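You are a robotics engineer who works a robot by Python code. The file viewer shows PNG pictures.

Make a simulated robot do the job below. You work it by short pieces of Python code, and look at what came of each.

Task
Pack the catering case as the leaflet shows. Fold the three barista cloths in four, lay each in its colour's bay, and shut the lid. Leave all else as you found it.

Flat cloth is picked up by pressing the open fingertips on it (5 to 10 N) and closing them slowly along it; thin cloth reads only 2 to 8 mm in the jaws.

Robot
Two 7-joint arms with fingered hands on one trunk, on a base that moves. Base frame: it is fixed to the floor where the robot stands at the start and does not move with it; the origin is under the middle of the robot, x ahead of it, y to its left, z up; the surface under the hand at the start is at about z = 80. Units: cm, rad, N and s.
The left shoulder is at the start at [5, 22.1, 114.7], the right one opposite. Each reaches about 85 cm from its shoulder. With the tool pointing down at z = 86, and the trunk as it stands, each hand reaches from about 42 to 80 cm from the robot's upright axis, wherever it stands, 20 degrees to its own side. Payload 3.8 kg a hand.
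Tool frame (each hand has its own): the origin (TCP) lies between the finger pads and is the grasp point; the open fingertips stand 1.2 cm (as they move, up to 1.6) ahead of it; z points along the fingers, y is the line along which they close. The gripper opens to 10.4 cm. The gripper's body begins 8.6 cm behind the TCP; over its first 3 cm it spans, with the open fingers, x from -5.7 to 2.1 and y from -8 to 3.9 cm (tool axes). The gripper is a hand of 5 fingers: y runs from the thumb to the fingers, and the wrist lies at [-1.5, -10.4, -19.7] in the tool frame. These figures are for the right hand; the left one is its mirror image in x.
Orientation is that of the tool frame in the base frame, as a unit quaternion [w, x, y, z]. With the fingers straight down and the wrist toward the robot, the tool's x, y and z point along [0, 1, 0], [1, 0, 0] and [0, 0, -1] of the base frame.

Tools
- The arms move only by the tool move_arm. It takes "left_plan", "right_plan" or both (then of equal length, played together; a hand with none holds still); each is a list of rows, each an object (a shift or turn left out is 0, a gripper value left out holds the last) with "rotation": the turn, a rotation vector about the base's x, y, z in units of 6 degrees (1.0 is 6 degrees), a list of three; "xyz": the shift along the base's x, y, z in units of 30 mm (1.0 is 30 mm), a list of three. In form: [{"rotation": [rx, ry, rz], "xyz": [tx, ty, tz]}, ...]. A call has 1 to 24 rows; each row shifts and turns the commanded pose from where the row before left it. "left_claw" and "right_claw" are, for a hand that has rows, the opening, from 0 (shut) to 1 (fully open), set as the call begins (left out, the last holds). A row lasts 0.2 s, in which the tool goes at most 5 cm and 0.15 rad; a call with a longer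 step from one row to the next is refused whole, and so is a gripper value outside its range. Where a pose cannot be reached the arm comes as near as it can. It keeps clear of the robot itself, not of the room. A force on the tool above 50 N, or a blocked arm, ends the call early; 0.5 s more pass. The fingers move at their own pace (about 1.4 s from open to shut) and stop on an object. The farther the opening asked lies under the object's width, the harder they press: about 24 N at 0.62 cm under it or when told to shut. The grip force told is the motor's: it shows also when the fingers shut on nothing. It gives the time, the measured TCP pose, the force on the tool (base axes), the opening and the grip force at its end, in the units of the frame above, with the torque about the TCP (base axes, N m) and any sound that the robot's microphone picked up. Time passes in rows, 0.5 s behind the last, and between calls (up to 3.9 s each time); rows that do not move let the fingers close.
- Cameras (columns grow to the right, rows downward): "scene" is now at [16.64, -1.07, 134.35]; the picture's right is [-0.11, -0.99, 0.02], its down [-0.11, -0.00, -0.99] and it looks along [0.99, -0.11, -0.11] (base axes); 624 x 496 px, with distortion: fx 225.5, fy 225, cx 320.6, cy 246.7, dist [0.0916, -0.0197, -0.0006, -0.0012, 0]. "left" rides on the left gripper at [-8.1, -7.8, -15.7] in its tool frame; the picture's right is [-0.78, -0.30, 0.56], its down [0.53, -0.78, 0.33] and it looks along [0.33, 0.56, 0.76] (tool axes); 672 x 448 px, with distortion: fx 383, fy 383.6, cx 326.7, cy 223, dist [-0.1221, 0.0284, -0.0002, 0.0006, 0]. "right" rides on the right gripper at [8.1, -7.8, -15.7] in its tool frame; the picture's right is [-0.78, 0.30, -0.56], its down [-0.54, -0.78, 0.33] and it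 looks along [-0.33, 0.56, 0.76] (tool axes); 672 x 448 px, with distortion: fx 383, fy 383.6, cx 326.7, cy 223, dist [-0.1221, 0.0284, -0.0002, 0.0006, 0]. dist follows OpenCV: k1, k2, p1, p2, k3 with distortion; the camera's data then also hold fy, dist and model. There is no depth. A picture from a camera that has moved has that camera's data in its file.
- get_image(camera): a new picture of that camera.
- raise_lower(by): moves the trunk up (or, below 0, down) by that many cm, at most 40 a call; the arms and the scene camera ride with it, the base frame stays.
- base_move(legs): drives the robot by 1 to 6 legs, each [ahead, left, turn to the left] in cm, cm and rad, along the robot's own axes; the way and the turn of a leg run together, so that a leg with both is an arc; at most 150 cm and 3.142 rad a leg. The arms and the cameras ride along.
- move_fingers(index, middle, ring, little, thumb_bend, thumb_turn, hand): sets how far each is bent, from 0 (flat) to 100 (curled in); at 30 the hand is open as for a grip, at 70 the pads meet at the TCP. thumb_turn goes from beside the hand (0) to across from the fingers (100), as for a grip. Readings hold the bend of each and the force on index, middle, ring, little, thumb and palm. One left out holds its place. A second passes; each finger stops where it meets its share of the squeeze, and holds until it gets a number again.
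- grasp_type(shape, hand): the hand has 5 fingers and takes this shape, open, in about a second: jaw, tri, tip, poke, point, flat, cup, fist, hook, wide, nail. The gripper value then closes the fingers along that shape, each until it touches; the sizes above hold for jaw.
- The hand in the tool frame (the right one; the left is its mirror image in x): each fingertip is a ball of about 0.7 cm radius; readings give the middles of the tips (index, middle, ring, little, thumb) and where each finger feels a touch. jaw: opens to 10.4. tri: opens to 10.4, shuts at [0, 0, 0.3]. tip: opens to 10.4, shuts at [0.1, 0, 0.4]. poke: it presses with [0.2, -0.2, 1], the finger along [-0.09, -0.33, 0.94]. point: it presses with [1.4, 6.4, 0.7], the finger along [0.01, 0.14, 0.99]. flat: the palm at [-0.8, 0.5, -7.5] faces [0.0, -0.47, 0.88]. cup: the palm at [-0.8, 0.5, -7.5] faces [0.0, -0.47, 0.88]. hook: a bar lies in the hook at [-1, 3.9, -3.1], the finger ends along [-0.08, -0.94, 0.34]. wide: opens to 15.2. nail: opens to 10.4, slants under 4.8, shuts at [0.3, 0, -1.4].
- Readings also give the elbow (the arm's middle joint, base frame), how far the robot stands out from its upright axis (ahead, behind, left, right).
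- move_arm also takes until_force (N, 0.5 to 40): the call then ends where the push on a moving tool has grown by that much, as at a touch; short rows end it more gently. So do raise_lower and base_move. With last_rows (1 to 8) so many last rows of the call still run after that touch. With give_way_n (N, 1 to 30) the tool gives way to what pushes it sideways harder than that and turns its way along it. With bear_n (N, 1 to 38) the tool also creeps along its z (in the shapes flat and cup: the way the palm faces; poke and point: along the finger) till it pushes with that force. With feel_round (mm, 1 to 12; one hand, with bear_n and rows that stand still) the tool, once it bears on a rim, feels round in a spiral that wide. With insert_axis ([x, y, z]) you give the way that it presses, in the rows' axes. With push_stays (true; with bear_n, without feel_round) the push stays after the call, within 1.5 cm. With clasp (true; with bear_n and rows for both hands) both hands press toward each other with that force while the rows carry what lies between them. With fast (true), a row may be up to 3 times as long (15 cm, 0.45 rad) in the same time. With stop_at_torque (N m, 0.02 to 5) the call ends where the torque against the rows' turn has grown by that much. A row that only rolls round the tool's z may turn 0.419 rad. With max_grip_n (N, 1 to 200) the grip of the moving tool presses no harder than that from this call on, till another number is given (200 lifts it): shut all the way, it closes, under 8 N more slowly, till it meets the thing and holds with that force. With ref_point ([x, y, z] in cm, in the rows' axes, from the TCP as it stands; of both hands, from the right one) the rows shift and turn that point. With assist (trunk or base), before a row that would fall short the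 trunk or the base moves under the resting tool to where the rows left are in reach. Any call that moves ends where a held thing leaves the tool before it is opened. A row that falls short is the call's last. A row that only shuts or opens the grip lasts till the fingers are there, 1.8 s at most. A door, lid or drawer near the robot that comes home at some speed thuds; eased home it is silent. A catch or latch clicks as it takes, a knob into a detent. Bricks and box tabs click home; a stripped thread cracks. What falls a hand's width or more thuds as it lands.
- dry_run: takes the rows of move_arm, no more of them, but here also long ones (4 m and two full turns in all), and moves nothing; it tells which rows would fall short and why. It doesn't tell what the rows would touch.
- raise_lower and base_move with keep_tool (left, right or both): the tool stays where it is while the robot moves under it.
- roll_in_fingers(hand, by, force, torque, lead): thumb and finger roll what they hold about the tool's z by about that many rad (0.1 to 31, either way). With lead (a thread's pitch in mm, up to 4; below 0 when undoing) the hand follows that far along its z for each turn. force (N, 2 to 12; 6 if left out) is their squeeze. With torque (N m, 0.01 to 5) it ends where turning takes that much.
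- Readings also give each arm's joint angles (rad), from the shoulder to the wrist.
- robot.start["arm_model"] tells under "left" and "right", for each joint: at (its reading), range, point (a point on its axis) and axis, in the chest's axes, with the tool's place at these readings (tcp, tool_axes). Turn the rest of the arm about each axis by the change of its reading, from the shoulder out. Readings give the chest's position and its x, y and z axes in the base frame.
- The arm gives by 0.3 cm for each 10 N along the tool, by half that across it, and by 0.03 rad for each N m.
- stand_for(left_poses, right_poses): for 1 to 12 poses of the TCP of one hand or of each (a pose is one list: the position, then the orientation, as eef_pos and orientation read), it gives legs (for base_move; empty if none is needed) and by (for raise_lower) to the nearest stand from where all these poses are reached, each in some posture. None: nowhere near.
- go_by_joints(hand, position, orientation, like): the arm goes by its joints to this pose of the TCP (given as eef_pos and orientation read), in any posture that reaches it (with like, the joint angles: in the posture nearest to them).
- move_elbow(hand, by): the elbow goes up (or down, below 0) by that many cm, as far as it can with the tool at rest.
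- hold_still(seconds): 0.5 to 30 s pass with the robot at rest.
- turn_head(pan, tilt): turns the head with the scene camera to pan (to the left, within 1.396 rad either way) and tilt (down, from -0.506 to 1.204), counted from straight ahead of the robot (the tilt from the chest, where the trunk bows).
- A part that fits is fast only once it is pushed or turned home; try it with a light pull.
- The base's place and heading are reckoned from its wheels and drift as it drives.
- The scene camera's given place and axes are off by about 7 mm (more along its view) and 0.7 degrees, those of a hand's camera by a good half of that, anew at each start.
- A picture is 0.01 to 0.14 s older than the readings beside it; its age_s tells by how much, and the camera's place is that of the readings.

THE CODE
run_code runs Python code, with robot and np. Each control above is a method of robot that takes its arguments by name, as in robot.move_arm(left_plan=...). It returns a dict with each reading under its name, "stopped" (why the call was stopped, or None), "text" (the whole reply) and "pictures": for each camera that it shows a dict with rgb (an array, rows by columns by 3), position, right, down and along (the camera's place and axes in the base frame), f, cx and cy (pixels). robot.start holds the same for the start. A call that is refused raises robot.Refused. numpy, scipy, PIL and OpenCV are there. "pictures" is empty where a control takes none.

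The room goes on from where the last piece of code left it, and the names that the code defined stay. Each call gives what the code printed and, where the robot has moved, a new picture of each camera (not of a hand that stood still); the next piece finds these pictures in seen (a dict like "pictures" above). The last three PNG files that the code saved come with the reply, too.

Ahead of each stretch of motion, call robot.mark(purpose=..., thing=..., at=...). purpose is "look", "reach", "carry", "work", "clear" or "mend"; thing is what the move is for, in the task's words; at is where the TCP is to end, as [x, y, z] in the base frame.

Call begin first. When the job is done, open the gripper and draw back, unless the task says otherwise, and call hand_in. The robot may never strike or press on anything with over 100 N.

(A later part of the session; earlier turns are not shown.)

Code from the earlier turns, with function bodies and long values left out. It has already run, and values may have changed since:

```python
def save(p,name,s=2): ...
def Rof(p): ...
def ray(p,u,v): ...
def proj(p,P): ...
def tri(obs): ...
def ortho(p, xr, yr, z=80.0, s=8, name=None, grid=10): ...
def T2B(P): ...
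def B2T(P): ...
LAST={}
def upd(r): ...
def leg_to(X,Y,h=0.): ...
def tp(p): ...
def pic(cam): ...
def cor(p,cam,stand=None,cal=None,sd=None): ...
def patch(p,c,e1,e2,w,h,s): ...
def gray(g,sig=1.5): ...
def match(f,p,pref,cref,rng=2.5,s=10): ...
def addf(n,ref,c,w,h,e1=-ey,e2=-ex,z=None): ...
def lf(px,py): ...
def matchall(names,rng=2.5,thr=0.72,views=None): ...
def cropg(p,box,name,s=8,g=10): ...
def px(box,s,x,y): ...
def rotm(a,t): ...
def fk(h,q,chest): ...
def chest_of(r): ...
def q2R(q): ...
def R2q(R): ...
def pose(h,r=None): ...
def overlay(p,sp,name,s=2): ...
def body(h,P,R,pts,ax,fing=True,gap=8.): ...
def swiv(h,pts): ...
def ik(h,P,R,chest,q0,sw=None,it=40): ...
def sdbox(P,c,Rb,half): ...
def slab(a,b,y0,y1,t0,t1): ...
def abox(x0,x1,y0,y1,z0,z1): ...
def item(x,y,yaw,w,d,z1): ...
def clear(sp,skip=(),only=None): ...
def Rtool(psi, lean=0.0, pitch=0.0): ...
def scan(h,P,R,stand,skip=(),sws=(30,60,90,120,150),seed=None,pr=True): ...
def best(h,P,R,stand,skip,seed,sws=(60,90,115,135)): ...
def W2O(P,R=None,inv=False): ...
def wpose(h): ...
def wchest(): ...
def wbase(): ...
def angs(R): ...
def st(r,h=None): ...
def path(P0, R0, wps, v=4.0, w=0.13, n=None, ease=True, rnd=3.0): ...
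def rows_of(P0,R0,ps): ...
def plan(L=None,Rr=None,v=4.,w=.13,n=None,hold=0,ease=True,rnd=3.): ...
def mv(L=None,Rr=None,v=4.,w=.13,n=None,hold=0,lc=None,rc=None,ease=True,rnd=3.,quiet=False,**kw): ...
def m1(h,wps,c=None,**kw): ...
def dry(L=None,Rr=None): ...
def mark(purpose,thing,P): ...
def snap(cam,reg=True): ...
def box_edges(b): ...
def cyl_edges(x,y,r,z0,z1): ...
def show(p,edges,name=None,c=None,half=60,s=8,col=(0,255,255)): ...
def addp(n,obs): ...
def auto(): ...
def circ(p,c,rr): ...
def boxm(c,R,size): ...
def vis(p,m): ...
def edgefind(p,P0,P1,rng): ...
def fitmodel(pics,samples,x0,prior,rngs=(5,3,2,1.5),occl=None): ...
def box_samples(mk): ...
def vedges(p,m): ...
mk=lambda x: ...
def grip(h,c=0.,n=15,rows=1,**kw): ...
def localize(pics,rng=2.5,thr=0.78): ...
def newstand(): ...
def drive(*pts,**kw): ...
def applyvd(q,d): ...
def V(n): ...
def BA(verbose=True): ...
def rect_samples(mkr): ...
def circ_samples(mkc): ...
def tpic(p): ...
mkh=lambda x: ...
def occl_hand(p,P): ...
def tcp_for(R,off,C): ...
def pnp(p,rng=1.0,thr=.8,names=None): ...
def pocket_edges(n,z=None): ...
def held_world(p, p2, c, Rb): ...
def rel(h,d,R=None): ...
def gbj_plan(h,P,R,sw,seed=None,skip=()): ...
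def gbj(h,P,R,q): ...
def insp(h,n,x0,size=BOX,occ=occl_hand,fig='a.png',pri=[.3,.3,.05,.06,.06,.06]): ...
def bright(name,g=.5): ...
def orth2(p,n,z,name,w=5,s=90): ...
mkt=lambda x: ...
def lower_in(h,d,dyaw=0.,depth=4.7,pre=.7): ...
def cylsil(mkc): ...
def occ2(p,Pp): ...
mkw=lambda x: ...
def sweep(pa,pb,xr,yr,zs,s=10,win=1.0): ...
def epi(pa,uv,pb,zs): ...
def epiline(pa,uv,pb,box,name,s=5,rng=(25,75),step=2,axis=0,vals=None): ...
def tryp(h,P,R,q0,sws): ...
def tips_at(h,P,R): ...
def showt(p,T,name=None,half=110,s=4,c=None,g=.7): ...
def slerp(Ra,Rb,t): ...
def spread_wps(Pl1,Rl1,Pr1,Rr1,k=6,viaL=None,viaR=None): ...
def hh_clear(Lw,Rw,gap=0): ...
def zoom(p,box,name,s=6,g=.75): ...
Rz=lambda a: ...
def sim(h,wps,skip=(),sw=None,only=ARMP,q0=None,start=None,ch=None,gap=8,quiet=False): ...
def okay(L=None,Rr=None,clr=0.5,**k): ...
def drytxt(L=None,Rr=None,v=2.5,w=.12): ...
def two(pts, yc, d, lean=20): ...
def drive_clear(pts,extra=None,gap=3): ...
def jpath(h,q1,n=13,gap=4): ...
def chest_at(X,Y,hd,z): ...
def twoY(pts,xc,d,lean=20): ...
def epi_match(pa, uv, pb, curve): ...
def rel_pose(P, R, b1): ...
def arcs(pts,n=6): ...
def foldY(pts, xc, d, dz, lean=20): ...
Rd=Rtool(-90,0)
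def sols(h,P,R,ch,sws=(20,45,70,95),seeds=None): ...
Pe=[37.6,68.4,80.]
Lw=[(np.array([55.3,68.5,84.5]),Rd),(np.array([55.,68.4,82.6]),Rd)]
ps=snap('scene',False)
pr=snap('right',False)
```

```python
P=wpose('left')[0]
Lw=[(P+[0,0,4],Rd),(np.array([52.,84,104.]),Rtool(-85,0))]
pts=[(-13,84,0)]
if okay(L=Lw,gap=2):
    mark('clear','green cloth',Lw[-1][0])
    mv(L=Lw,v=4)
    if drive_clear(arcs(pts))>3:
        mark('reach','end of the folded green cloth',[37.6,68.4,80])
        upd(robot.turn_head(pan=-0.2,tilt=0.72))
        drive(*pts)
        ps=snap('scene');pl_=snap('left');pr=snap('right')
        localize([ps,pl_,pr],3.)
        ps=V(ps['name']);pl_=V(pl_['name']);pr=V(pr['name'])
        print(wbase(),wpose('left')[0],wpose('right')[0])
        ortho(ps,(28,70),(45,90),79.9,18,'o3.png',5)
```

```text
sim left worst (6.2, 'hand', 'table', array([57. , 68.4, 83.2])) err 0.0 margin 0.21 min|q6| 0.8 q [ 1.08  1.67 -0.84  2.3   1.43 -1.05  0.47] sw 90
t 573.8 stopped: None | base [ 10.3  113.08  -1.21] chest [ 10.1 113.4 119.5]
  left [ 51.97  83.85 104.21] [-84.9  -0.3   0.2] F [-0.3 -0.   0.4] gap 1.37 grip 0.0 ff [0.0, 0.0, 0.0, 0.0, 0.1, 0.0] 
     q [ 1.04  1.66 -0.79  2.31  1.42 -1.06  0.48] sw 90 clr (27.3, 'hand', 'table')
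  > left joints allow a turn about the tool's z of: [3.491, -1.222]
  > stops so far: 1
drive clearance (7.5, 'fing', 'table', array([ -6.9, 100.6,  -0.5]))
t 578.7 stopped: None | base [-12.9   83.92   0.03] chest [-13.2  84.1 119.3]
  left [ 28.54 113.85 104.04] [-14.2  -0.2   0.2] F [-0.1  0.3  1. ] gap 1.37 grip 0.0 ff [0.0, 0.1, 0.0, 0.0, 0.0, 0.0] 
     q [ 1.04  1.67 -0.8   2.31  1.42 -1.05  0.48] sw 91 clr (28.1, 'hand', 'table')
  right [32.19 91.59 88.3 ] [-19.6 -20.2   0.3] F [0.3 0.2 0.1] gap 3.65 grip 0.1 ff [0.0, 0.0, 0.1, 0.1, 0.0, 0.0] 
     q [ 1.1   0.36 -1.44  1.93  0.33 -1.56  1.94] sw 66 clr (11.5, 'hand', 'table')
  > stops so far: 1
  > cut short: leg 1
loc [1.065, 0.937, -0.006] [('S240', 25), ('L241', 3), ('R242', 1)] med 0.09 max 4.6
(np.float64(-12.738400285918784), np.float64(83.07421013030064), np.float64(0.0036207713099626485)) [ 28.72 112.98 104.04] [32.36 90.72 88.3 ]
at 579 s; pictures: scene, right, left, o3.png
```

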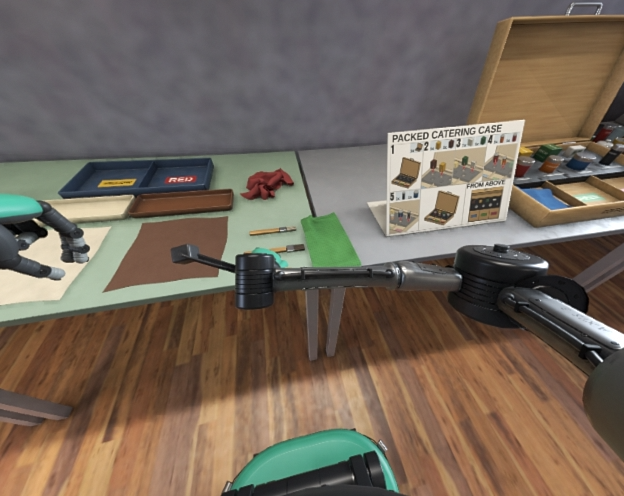

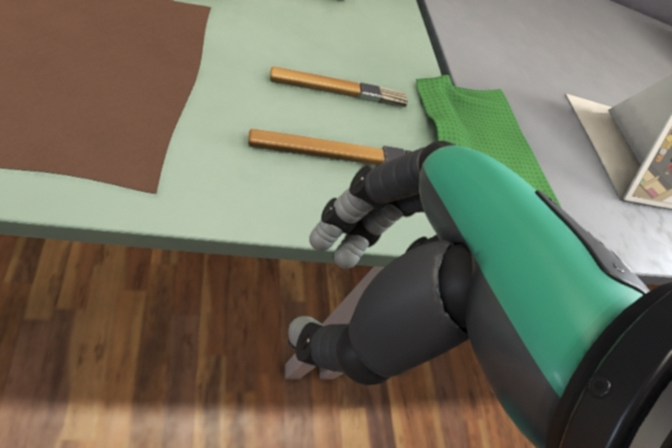

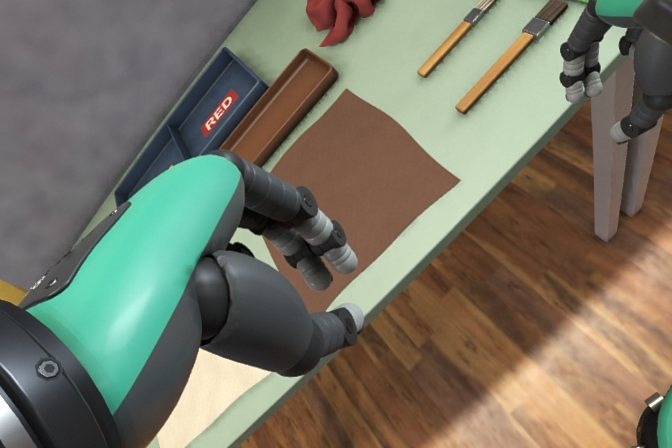

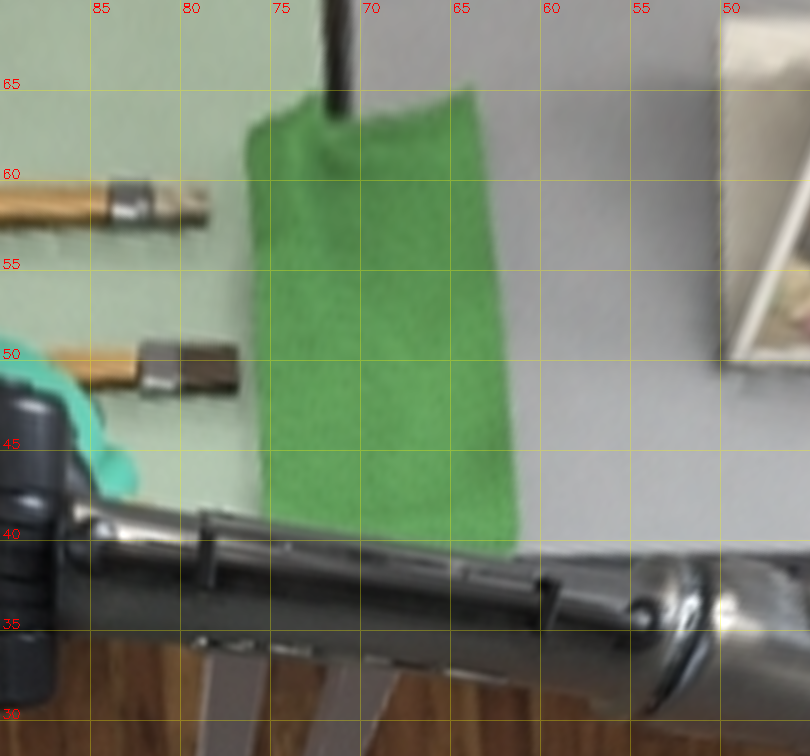

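```python
Rq_=Rtool(4,0,78);Pp=np.array([30.,67.9,81.3])
o=sols('right',Pp,Rq_,wchest(),(25,40,55))
qP=[q for sw,q in o if sw==40 and q[5]>0][0]
jpath('right',qP,n=9)
Pe=np.array([37.7,68.4,80.])
sim('right',[(Pe,Rq_),(np.array([42,68.6,92.]),Rtool(3,0,45)),(np.array([44,68.6,104.]),Rtool(0,0,15)),(np.array([42,66,112.]),Rtool(0,0,0))],q0=qP,start=(Pp,Rq_),gap=4)
```

```text
25 [-0.25  0.4  -0.5   1.61 -2.45 -1.    2.64]
    25 [-0.25  0.4  -0.5   1.61  0.69  1.   -0.5 ]
    40 [-0.12  0.56 -0.73  1.61 -2.19 -1.13  2.5 ]
    40 [-0.12  0.56 -0.73  1.61  0.95  1.13 -0.64]
    55 [ 0.07  0.69 -1.01  1.61 -1.97 -1.29  2.41]
    55 [ 0.07  0.69 -1.01  1.61  1.17  1.29 -0.73]
[32.3 90.6 88.2] dev 0.0 (7.8, 'fing', 'table') other 13.6 maxY 98.0
[29.4 94.9 85.1] dev 6.1 (6.9, 'fing', 'table') other 14.6 maxY 97.8
[27.3 97.9 83.9] dev 9.9 (7.2, 'fing', 'table') other 17.5 maxY 100.3
[26.7 99.3 84.1] dev 11.1 (7.3, 'fing', 'table') other 18.7 maxY 101.9
[27.7 98.4 84.6] dev 9.7 (6.9, 'fing', 'table') other 19.1 maxY 100.8
[29.7 94.8 84.8] dev 6.0 (6.3, 'fing', 'table') other 21.5 maxY 96.8
[31.7 88.3 84.2] dev 3.1 (5.9, 'fing', 'table') other 27.0 maxY 89.9
[32.2 79.1 82.9] dev 2.1 (5.7, 'fing', 'table') other 35.5 maxY 81.3
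[30.  67.9 81.3] dev 0.0 (7.9, 'fing', 'table') other 45.4 maxY 77.5
sim right worst (4.6, 'hand', 'table', array([38.2, 68.4, 81.5])) err 3.82 margin 0.0 min|q6| 0.37 q [ 0.93 -0.14 -0.11  1.86  2.86  2.01 -3.  ] sw -1
at 579 s; pictures: none, as the robot has not moved
```

```python
Rw=[(np.array([30.,80,86.]),slerp(wpose('right')[1],Rq_,.55)),(Pp,Rq_)]
q=sim('right',Rw,gap=4);print(drytxt(Rr=Rw))
lift=[(Pe,Rq_),(np.array([42,68.6,92.]),Rtool(3,0,50)),(np.array([44,68.6,104.]),Rtool(0,0,20)),(np.array([42,68,112.]),Rtool(0,0,0))]
sim('right',lift,q0=q,start=(Pp,Rq_),gap=4)
sim('right',lift,q0=q,start=(Pp,Rq_),gap=4,sw=55)
```

```text
sim right worst (11.7, 'hand', 'table', array([32.1, 89.6, 88.1])) err 0.0 margin 0.08 min|q6| 1.57 q [ 0.98  0.64 -2.26  1.61 -1.25 -1.92  2.38] sw 110
every row is in reach
sim right worst (4.7, 'hand', 'table', array([37.3, 68.4, 80.5])) err 0.0 margin 0.12 min|q6| 1.1 q [ 2.12  0.85 -1.75  1.82  1.36 -1.3   1.02] sw 99
sim right worst (4.7, 'hand', 'table', array([37.3, 68.4, 80.5])) err 0.01 margin 0.2 min|q6| 0.83 q [ 1.3   0.63 -0.73  1.82  0.84 -1.81  0.77] sw 55
at 579 s; pictures: scene
```

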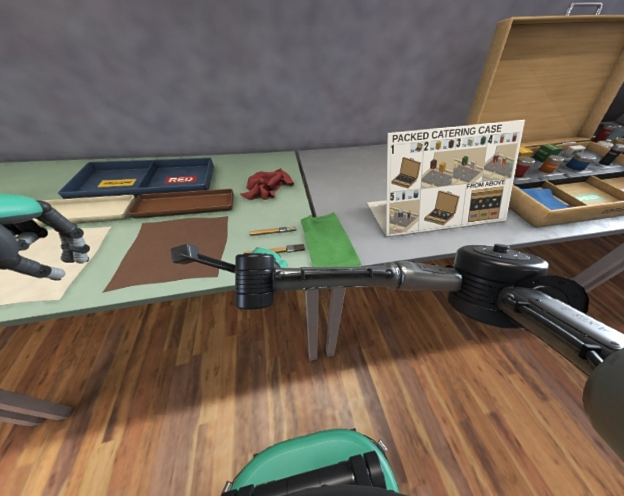

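```python
mark('reach','end of the folded green cloth',Pe)
mv(Rr=Rw,v=3.5,w=.13,rc=.47)
ps=snap('scene',False);pr=snap('right',False)
zoom(ps,(290,200,400,330),'z1.png',s=8);save(pr,'z2.png')
```

```text
t 582.3 stopped: None | base [-12.74  83.09   0.  ] chest [-12.9  83.3 119.3]
  right [30.01 67.87 81.24] [ 3.6 -0.1 78. ] F [ 0.3 -0.1 -0.5] gap 4.86 grip 0.1 ff [0.0, 0.1, 0.0, 0.0, 0.0, 0.1] 
     q [ 0.77  0.74 -1.96  1.61 -1.44 -1.76  2.35] sw 95 clr (11.8, 'hand', 'table')
  > right joints allow a turn about the tool's z of: [1.047, -4.538]
  > stops so far: 1
at 582 s; pictures: scene, right, z1.png, z2.png
```

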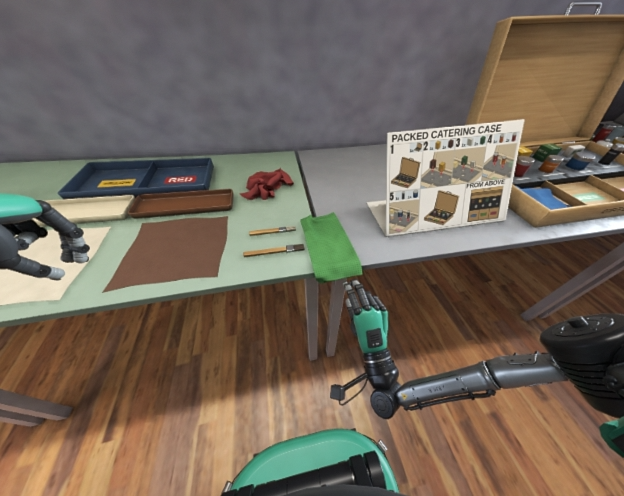

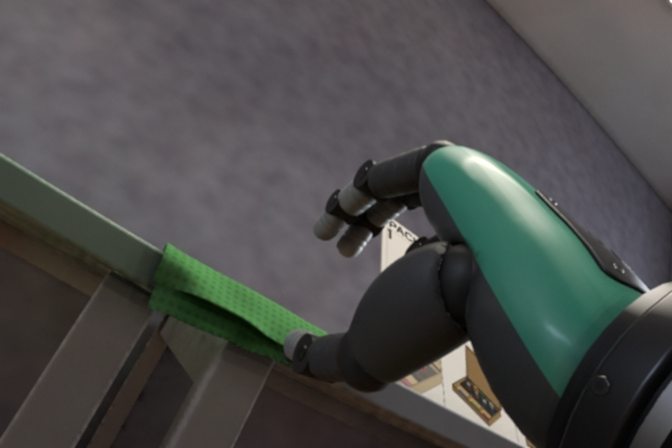

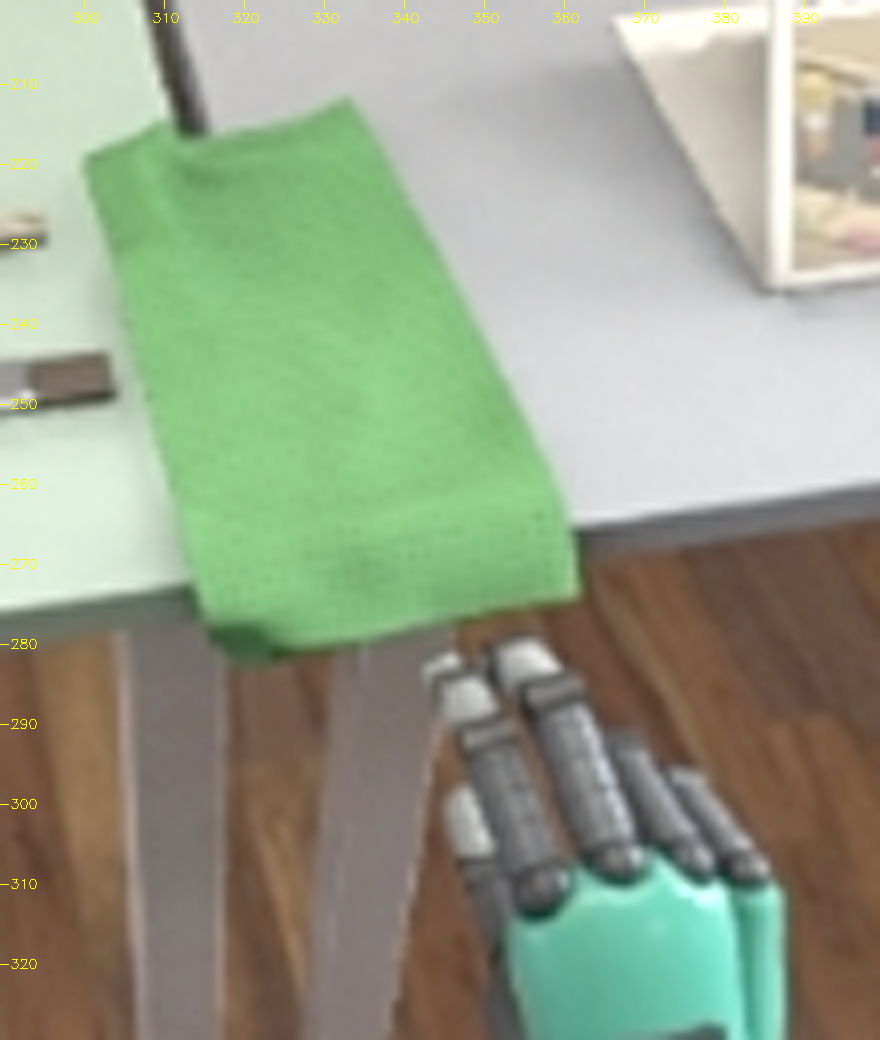

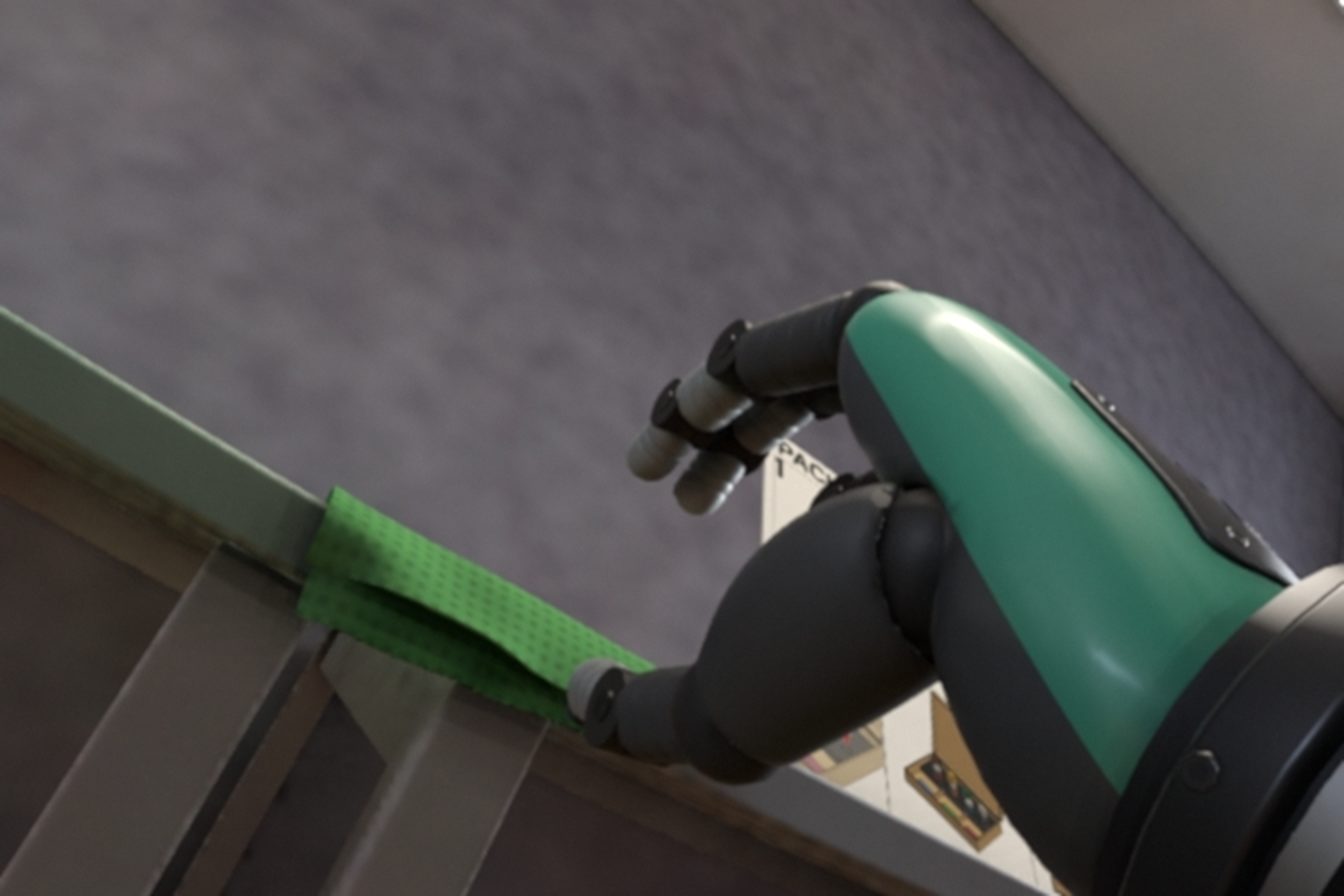

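```python
zoom(pr,(120,225,360,390),'z2.png',s=6,g=.6)
print('top corner',tri([(ps,315.5,278),(pr,154,284)]))
print('lower bulge',tri([(ps,321,282),(pr,149,306)]))
def onX(p,u,v,X):
    d=ray(p,u,v);o=np.array(p['position']);return np.round(o+d*(X-o[0])/d[0],1)
for uv in[(167,243),(154,284),(149,306),(190,294),(243,319),(275,341),(228,341),(288,363),(110,271),(0,152),(0,198)]:
    print(uv,[onX(pr,*uv,X) for X in(36.5,37.5,38.5,39.1)])
print(pr['position'])
```

```text
top corner (array([38.34, 74.79, 77.94]), [array([ 0.2, -0. ]), array([-1. , -0.4])])
lower bulge (array([37.51, 73.84, 76.71]), [array([-1.6,  0.3]), array([7.4, 2.8])])
(167, 243) [array([36.5, 75.4, 80.3]), array([37.5, 75.4, 80.4]), array([38.5, 75.4, 80.6]), array([39.1, 75.4, 80.7])]
(154, 284) [array([36.5, 74.7, 77.8]), array([37.5, 74.7, 77.9]), array([38.5, 74.7, 78. ]), array([39.1, 74.7, 78. ])]
(149, 306) [array([36.5, 74.3, 76.6]), array([37.5, 74.3, 76.6]), array([38.5, 74.3, 76.7]), array([39.1, 74.3, 76.7])]
(190, 294) [array([36.5, 72.7, 78.3]), array([37.5, 72.6, 78.4]), array([38.5, 72.5, 78.5]), array([39.1, 72.4, 78.5])]
(243, 319) [array([36.5, 69.1, 78.5]), array([37.5, 68.9, 78.6]), array([38.5, 68.6, 78.7]), array([39.1, 68.5, 78.8])]
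(275, 341) [array([36.5, 66.6, 78.3]), array([37.5, 66.3, 78.4]), array([38.5, 65.9, 78.4]), array([39.1, 65.7, 78.5])]
(228, 341) [array([36.5, 69.3, 77. ]), array([37.5, 69.1, 77. ]), array([38.5, 68.8, 77. ]), array([39.1, 68.7, 77. ])]
(288, 363) [array([36.5, 65.2, 77.4]), array([37.5, 64.8, 77.5]), array([38.5, 64.4, 77.5]), array([39.1, 64.2, 77.6])]
(110, 271) [array([36.5, 77.1, 77.3]), array([37.5, 77.3, 77.3]), array([38.5, 77.4, 77.3]), array([39.1, 77.4, 77.4])]
(0, 152) [array([36.5, 85.7, 79.8]), array([37.5, 86.1, 79.9]), array([38.5, 86.6, 80. ]), array([39.1, 86.9, 80.1])]
(0, 198) [array([36.5, 84.1, 77.7]), array([37.5, 84.5, 77.7]), array([38.5, 84.9, 77.8]), array([39.1, 85.1, 77.8])]
[12.68 74.6  76.49]
at 582 s; pictures: z2.png
```

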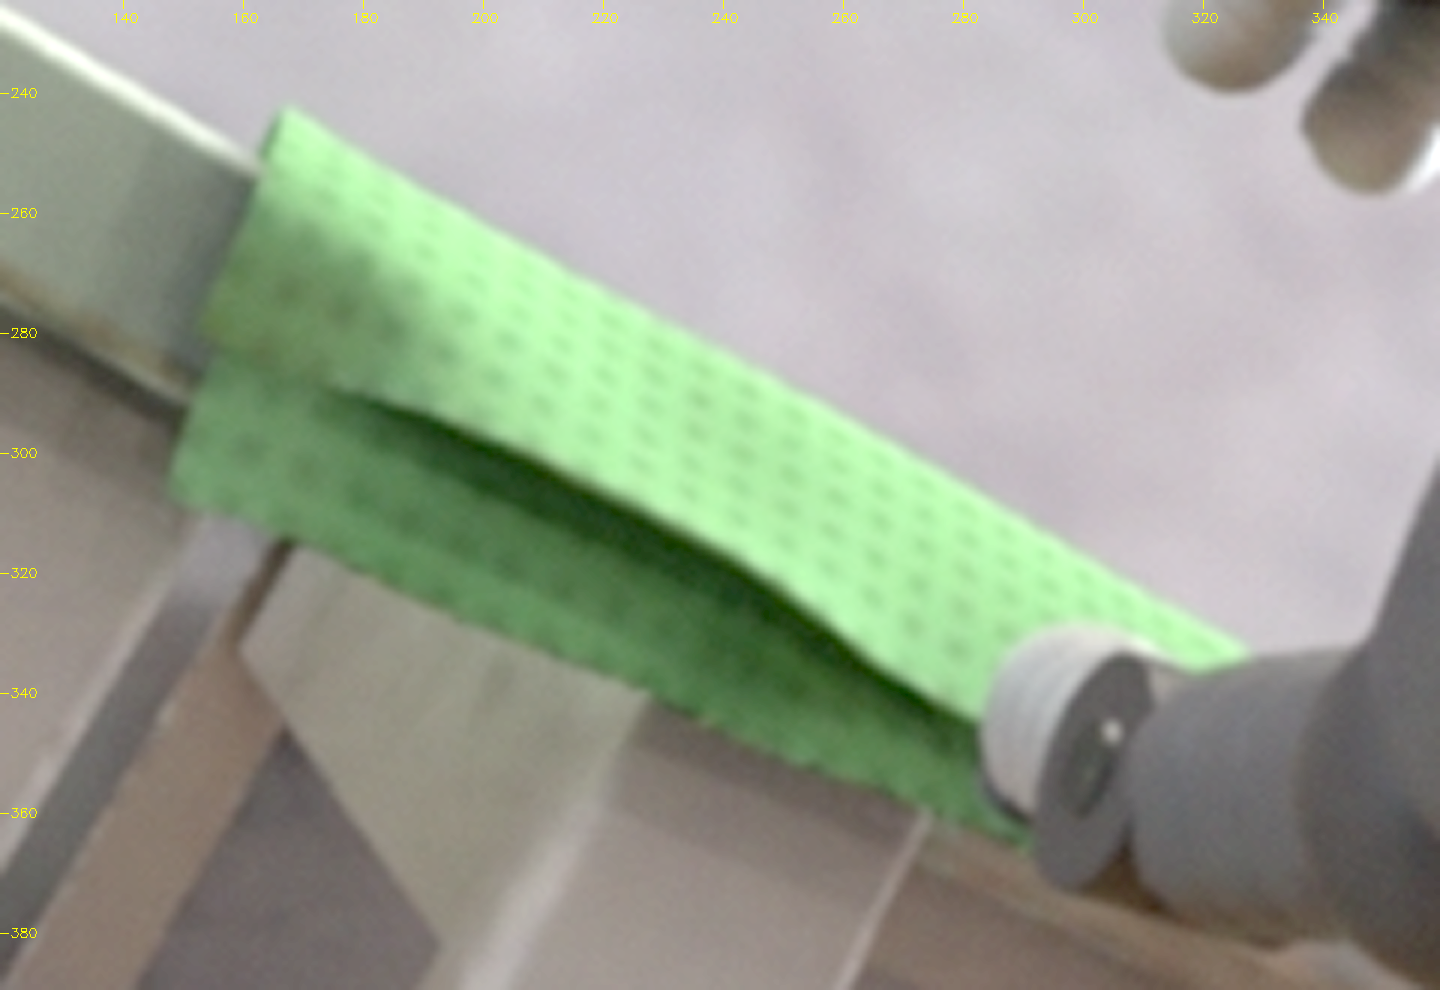

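```python
Rq_=Rtool(3,0,85)
tip=np.array(LAST['right_fingertips'][4]);print(tip)
def th(X,z,Y=68.4): return (np.array([X,Y,z])-Rq_@tip,Rq_)
Rw=[th(35.5,76.0),th(39.5,76.0)]
if okay(Rr=Rw,gap=4.9):
    mv(Rr=Rw[:1],v=2.,quiet=True)
    mv(Rr=Rw[1:],v=.5,until_force=3)
pr=snap('right',False);zoom(pr,(130,180,420,420),'z2.png',s=4,g=.6)
```

```text
[-0.09 -3.14  0.32]
sim right worst (2.3, 'hand', 'table', array([39.5, 68.5, 79.2])) err 0.0 margin 0.23 min|q6| 1.71 q [ 0.78  0.48 -1.87  1.09 -1.39 -1.71  2.58] sw 97
t 586.1 stopped: None | base [-12.74  83.09   0.  ] chest [-12.9  83.3 119.3]
  right [39.25 68.48 79.18] [ 3.8  0.1 84.9] F [ 1.   0.7 -0.2] gap 4.86 grip 0.0 ff [0.0, 0.0, 0.1, 0.0, 0.1, 0.0] 
     q [ 0.77  0.48 -1.84  1.1  -1.41 -1.7   2.57] sw 96 clr (2.5, 'hand', 'table')
  > right joints allow a turn about the tool's z of: [0.698, -5.061]
  > stops so far: 1
at 586 s; pictures: scene, right, z2.png
```

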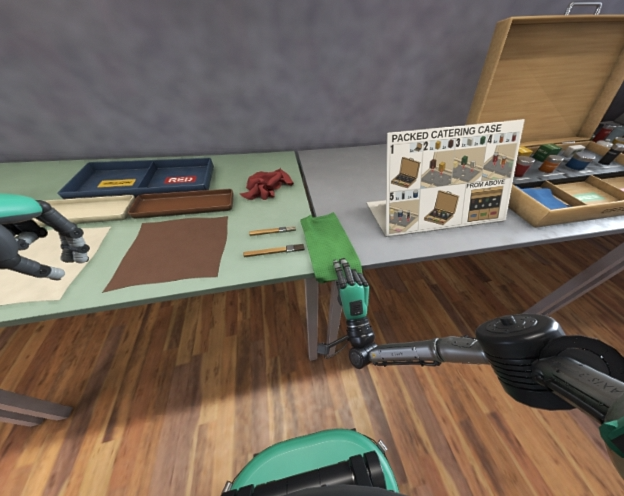

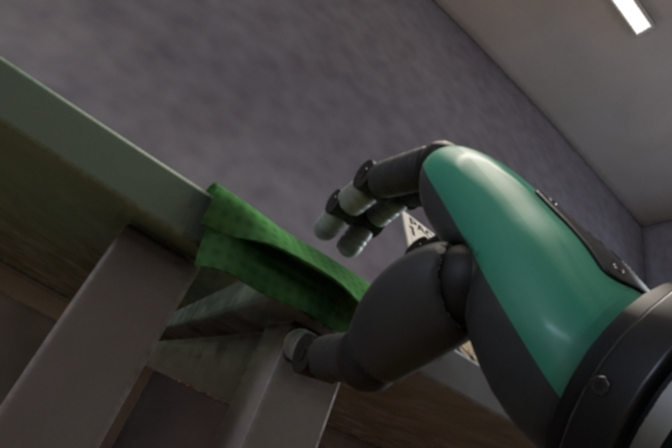

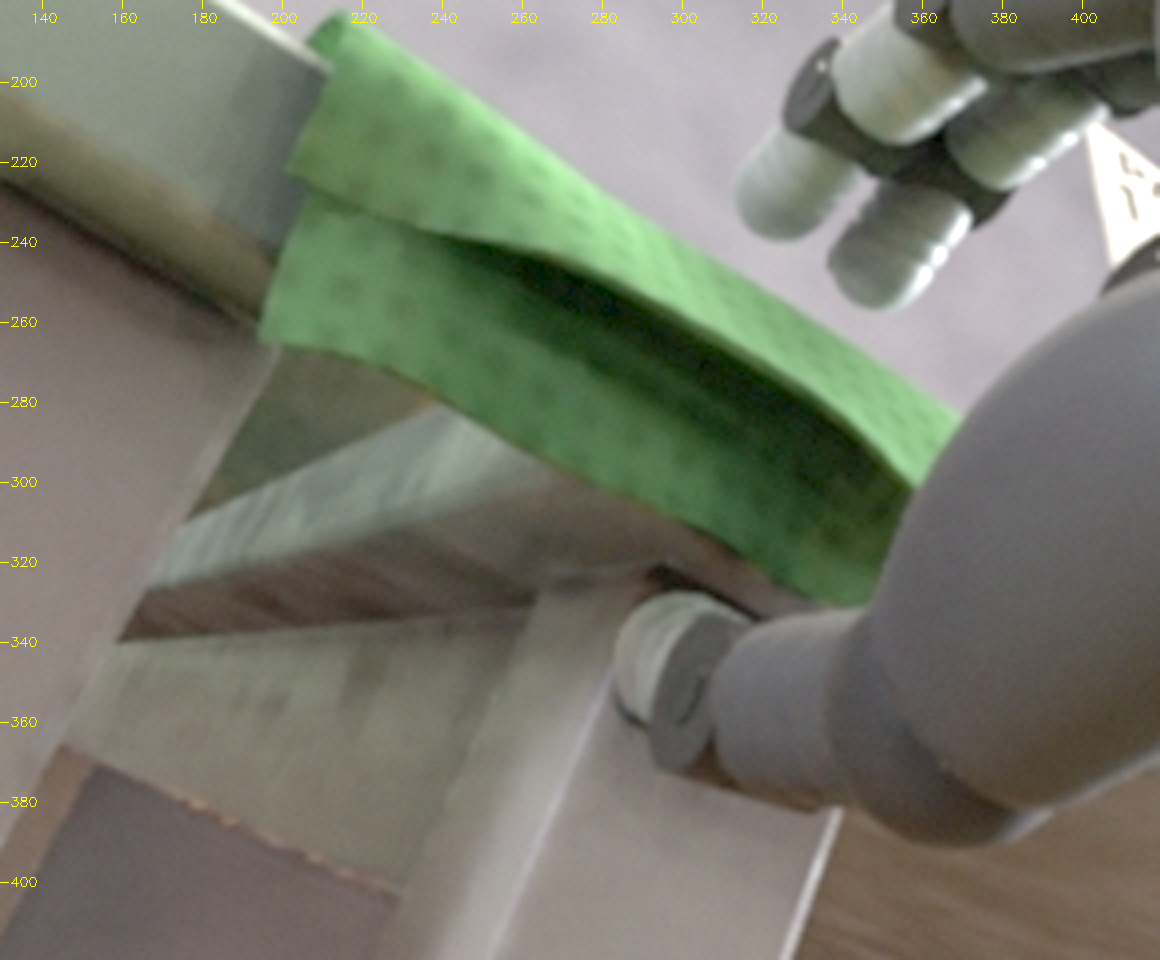

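```python
Rw=[th(39.45,76.8),th(38.0,77.0),th(37.85,77.5)]
mv(Rr=Rw,v=.4,rnd=.3,until_force=4)
pr=snap('right',False);zoom(pr,(130,180,420,420),'z2.png',s=4,g=.6)
ps=snap('scene',False);zoom(ps,(290,200,400,330),'z1.png',s=7)
```

```text
t 588.4 stopped: None | base [-12.74  83.09   0.  ] chest [-13.   83.3 119.4]
  right [37.98 68.35 80.47] [-1.4 -0.4 84.9] F [-0.5 -0.4  0.5] gap 4.86 grip 0.1 ff [0.1, 0.0, 0.0, 0.1, 0.0, 0.0] 
     q [ 0.79  0.54 -1.87  1.22 -1.41 -1.73  2.52] sw 96 clr (4.3, 'hand', 'table')
  > right joints allow a turn about the tool's z of: [0.698, -4.887]
  > stops so far: 1
at 588 s; pictures: scene, right, z2.png, z1.png
```

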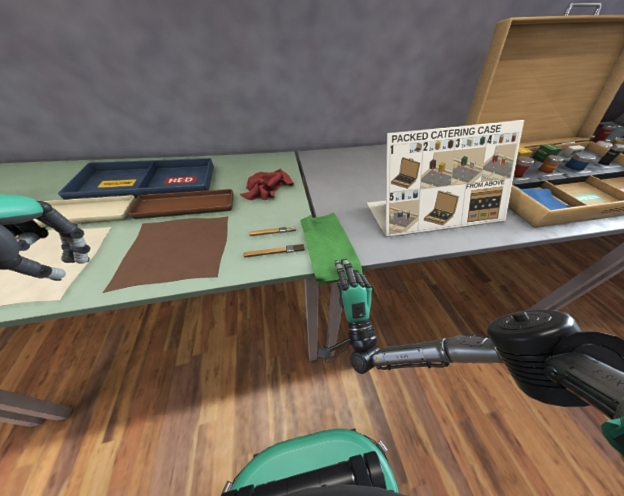

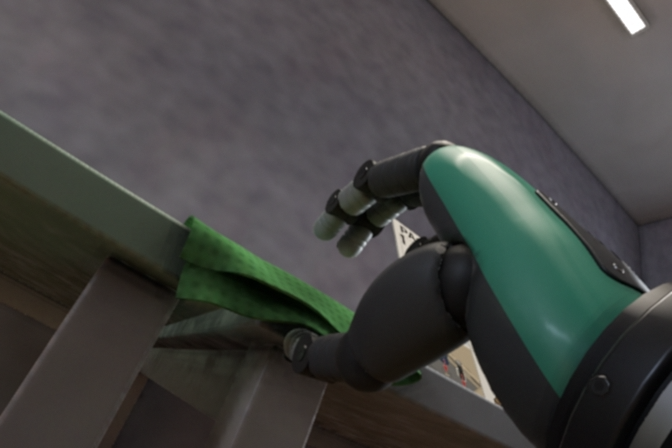

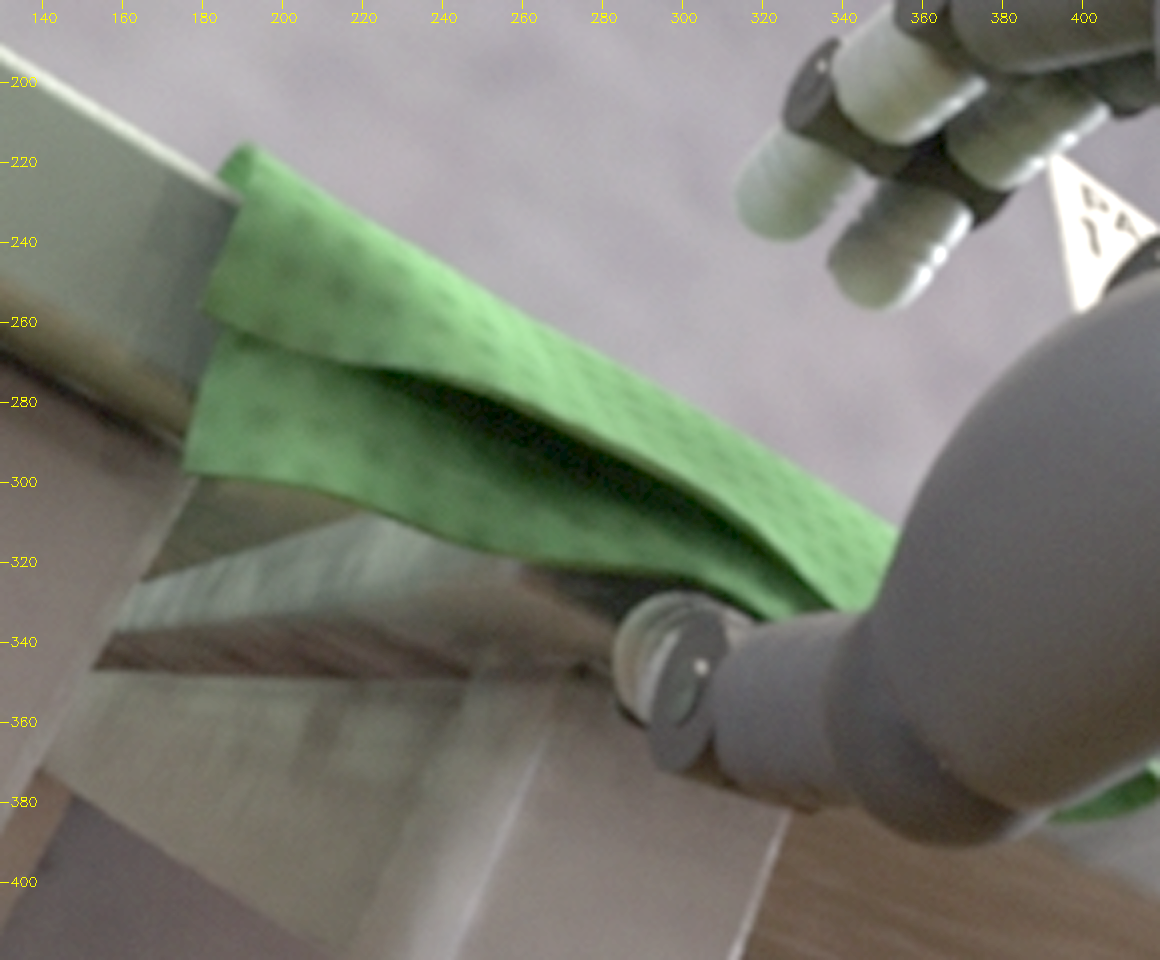

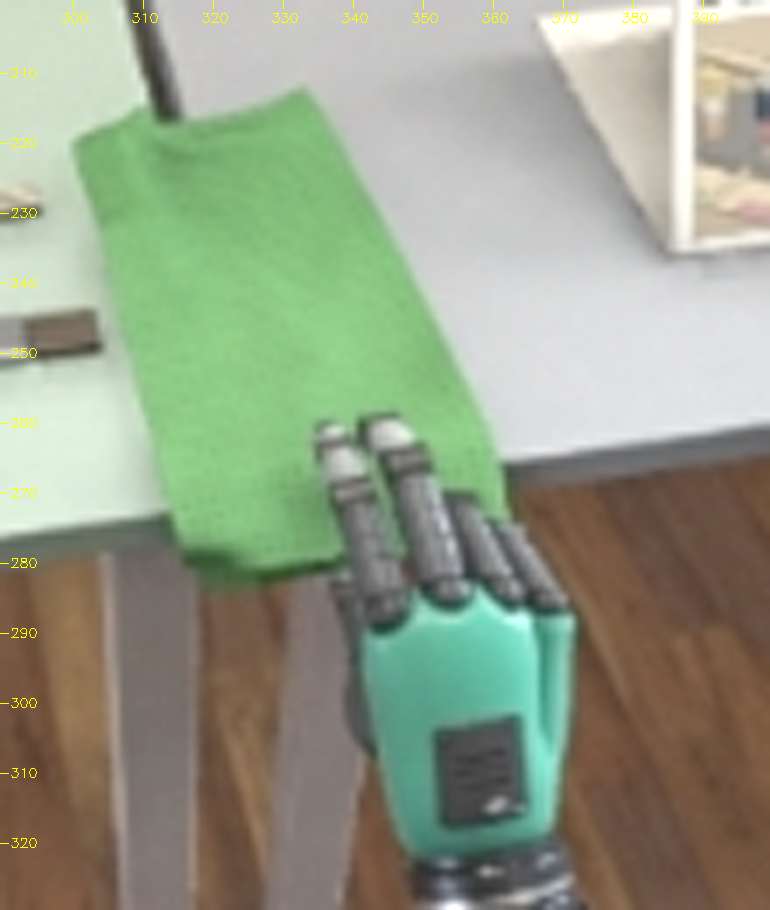

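```python
P,R=wpose('right')
mv(Rr=[(np.array([37.8,68.4,80.8]),Rq_)],n=1,ease=False,rc=.2,hold=1,quiet=True)
pa=snap('right',False);zoom(pa,(130,180,420,420),'z1.png',s=4,g=.6)
r=grip('right',0.,20)
pr=snap('right',False);zoom(pr,(130,180,420,420),'z2.png',s=4,g=.6)
ps=snap('scene',False);zoom(ps,(290,200,400,330),'z3.png',s=7)
```

```text
t 591.1 stopped: None | base [-12.74  83.09   0.  ] chest [-13.   83.3 119.4]
  right [37.68 68.65 80.86] [ 5.6  0.2 85.4] F [-0.   0.2  1. ] gap 0.0 grip 19.8 ff [0.0, 0.1, 0.0, 0.0, 0.1, 0.0] 
     q [ 0.79  0.55 -1.88  1.24 -1.42 -1.73  2.5 ] sw 96 clr (4.7, 'hand', 'table')
  > right joints allow a turn about the tool's z of: [0.698, -4.887]
  > stops so far: 1
  tips [[0.9, 0.21, 0.32], [-0.98, 0.29, 0.56], [-2.48, -0.68, -5.49], [-3.56, -0.81, -6.16], [-0.04, -0.97, 0.57]]
at 593 s; pictures: scene, right, z1.png, z2.png, z3.png
```

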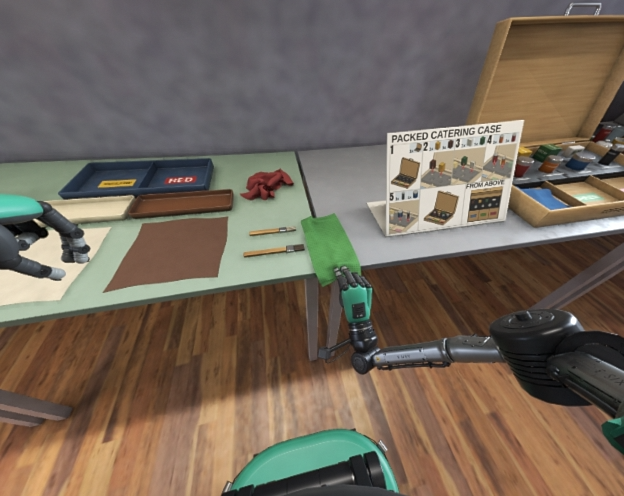

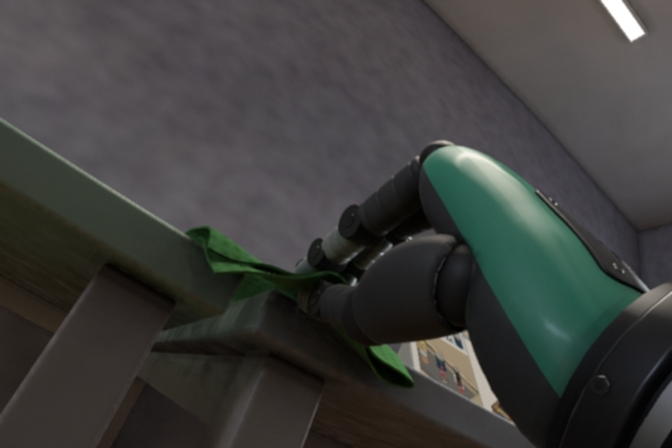

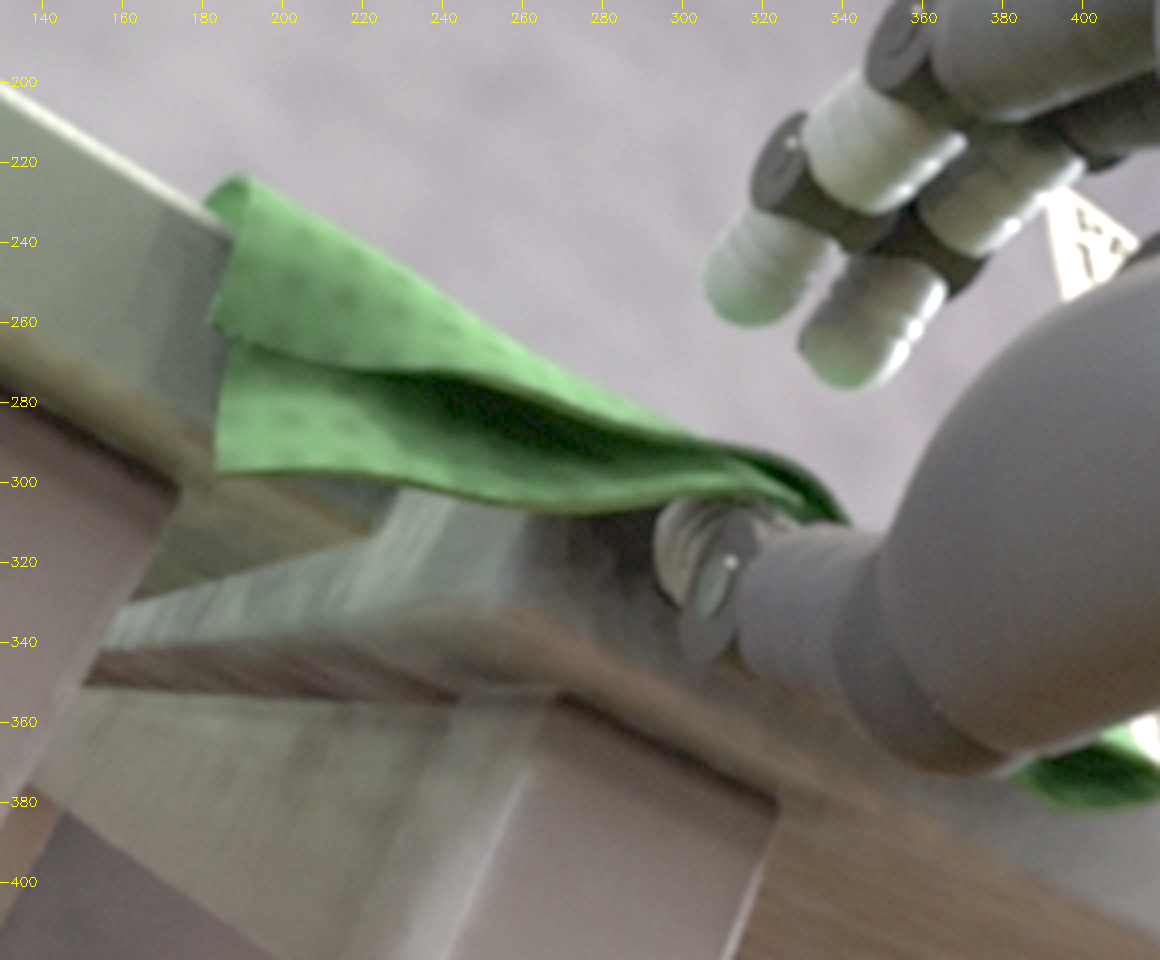

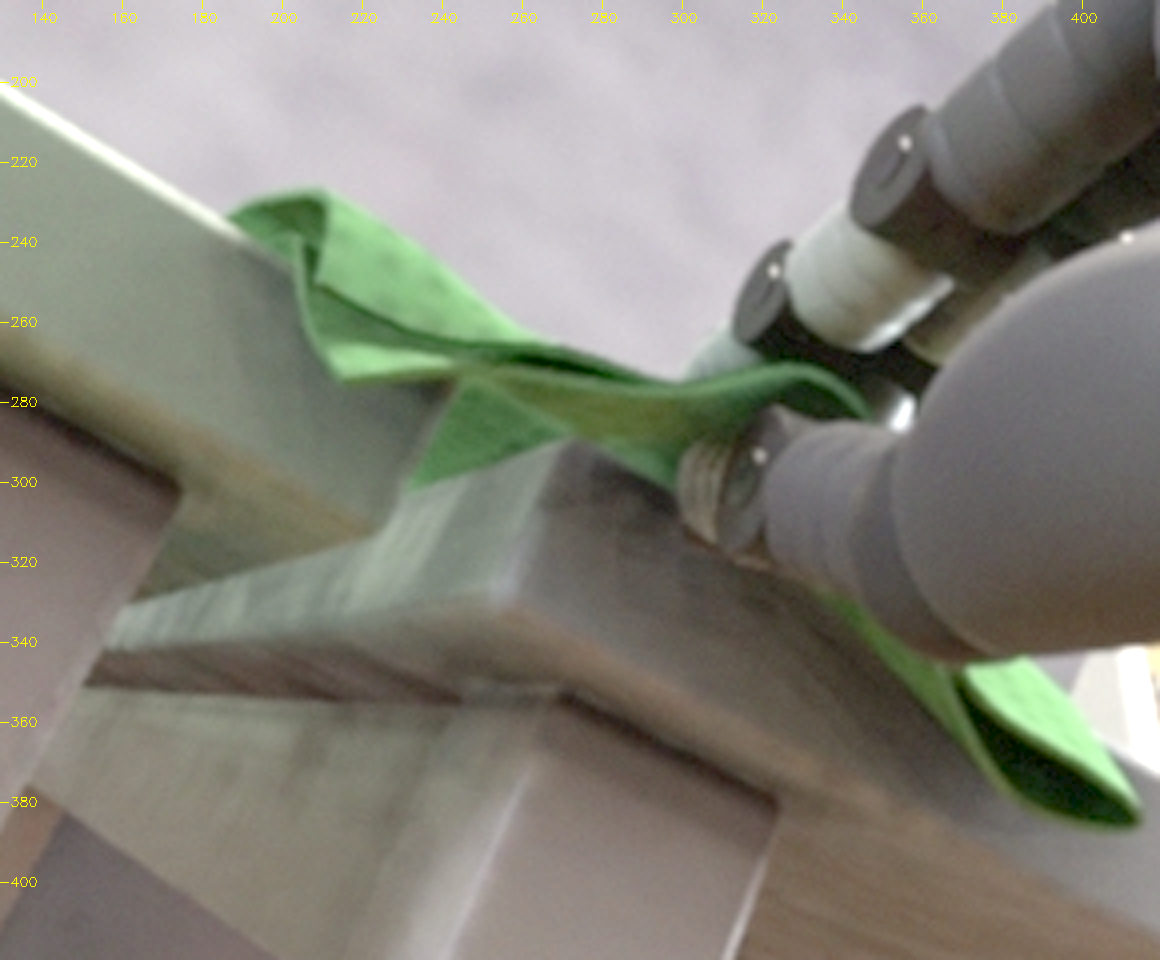

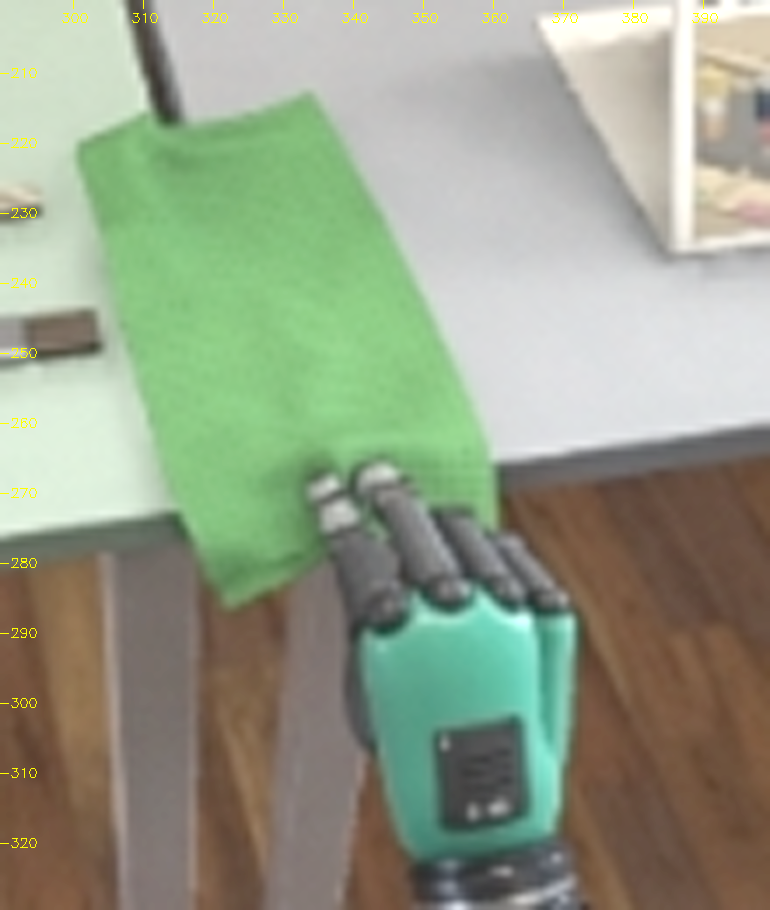

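```python
lift=[(np.array([38.5,68.4,85.]),Rtool(3,0,75)),(np.array([42,68.,93.]),Rtool(3,0,50)),(np.array([45,67.5,102.]),Rtool(0,0,22)),(np.array([43,66.5,110.]),Rtool(0,0,0))]
if okay(Rr=lift,gap=0):
    mark('carry','folded green cloth',lift[-1][0])
    mv(Rr=lift,v=2.2,w=.1)
```

```text
sim right worst (5.4, 'hand', 'table', array([38. , 68.5, 82.7])) err 0.0 margin 0.35 min|q6| 1.09 q [ 1.79  0.88 -1.42  1.81  1.19 -1.41  0.94] sw 86
t 602.2 stopped: None | base [-12.74  83.09   0.  ] chest [-13.   83.2 119.7]
  right [ 42.96  66.27 109.99] [ 0.1 -0.  -0.2] F [-0.   0.2 -0.2] gap 0.0 grip 19.7 ff [0.1, 0.0, 0.1, 0.0, 0.0, 0.0] 
     q [ 1.76  0.88 -1.39  1.81  1.18 -1.42  0.93] sw 84 clr (23.0, 'hand', 'leaflet')
  > right joints allow a turn about the tool's z of: [2.094, -2.269]
  > stops so far: 1
at 602 s; pictures: scene, right
```

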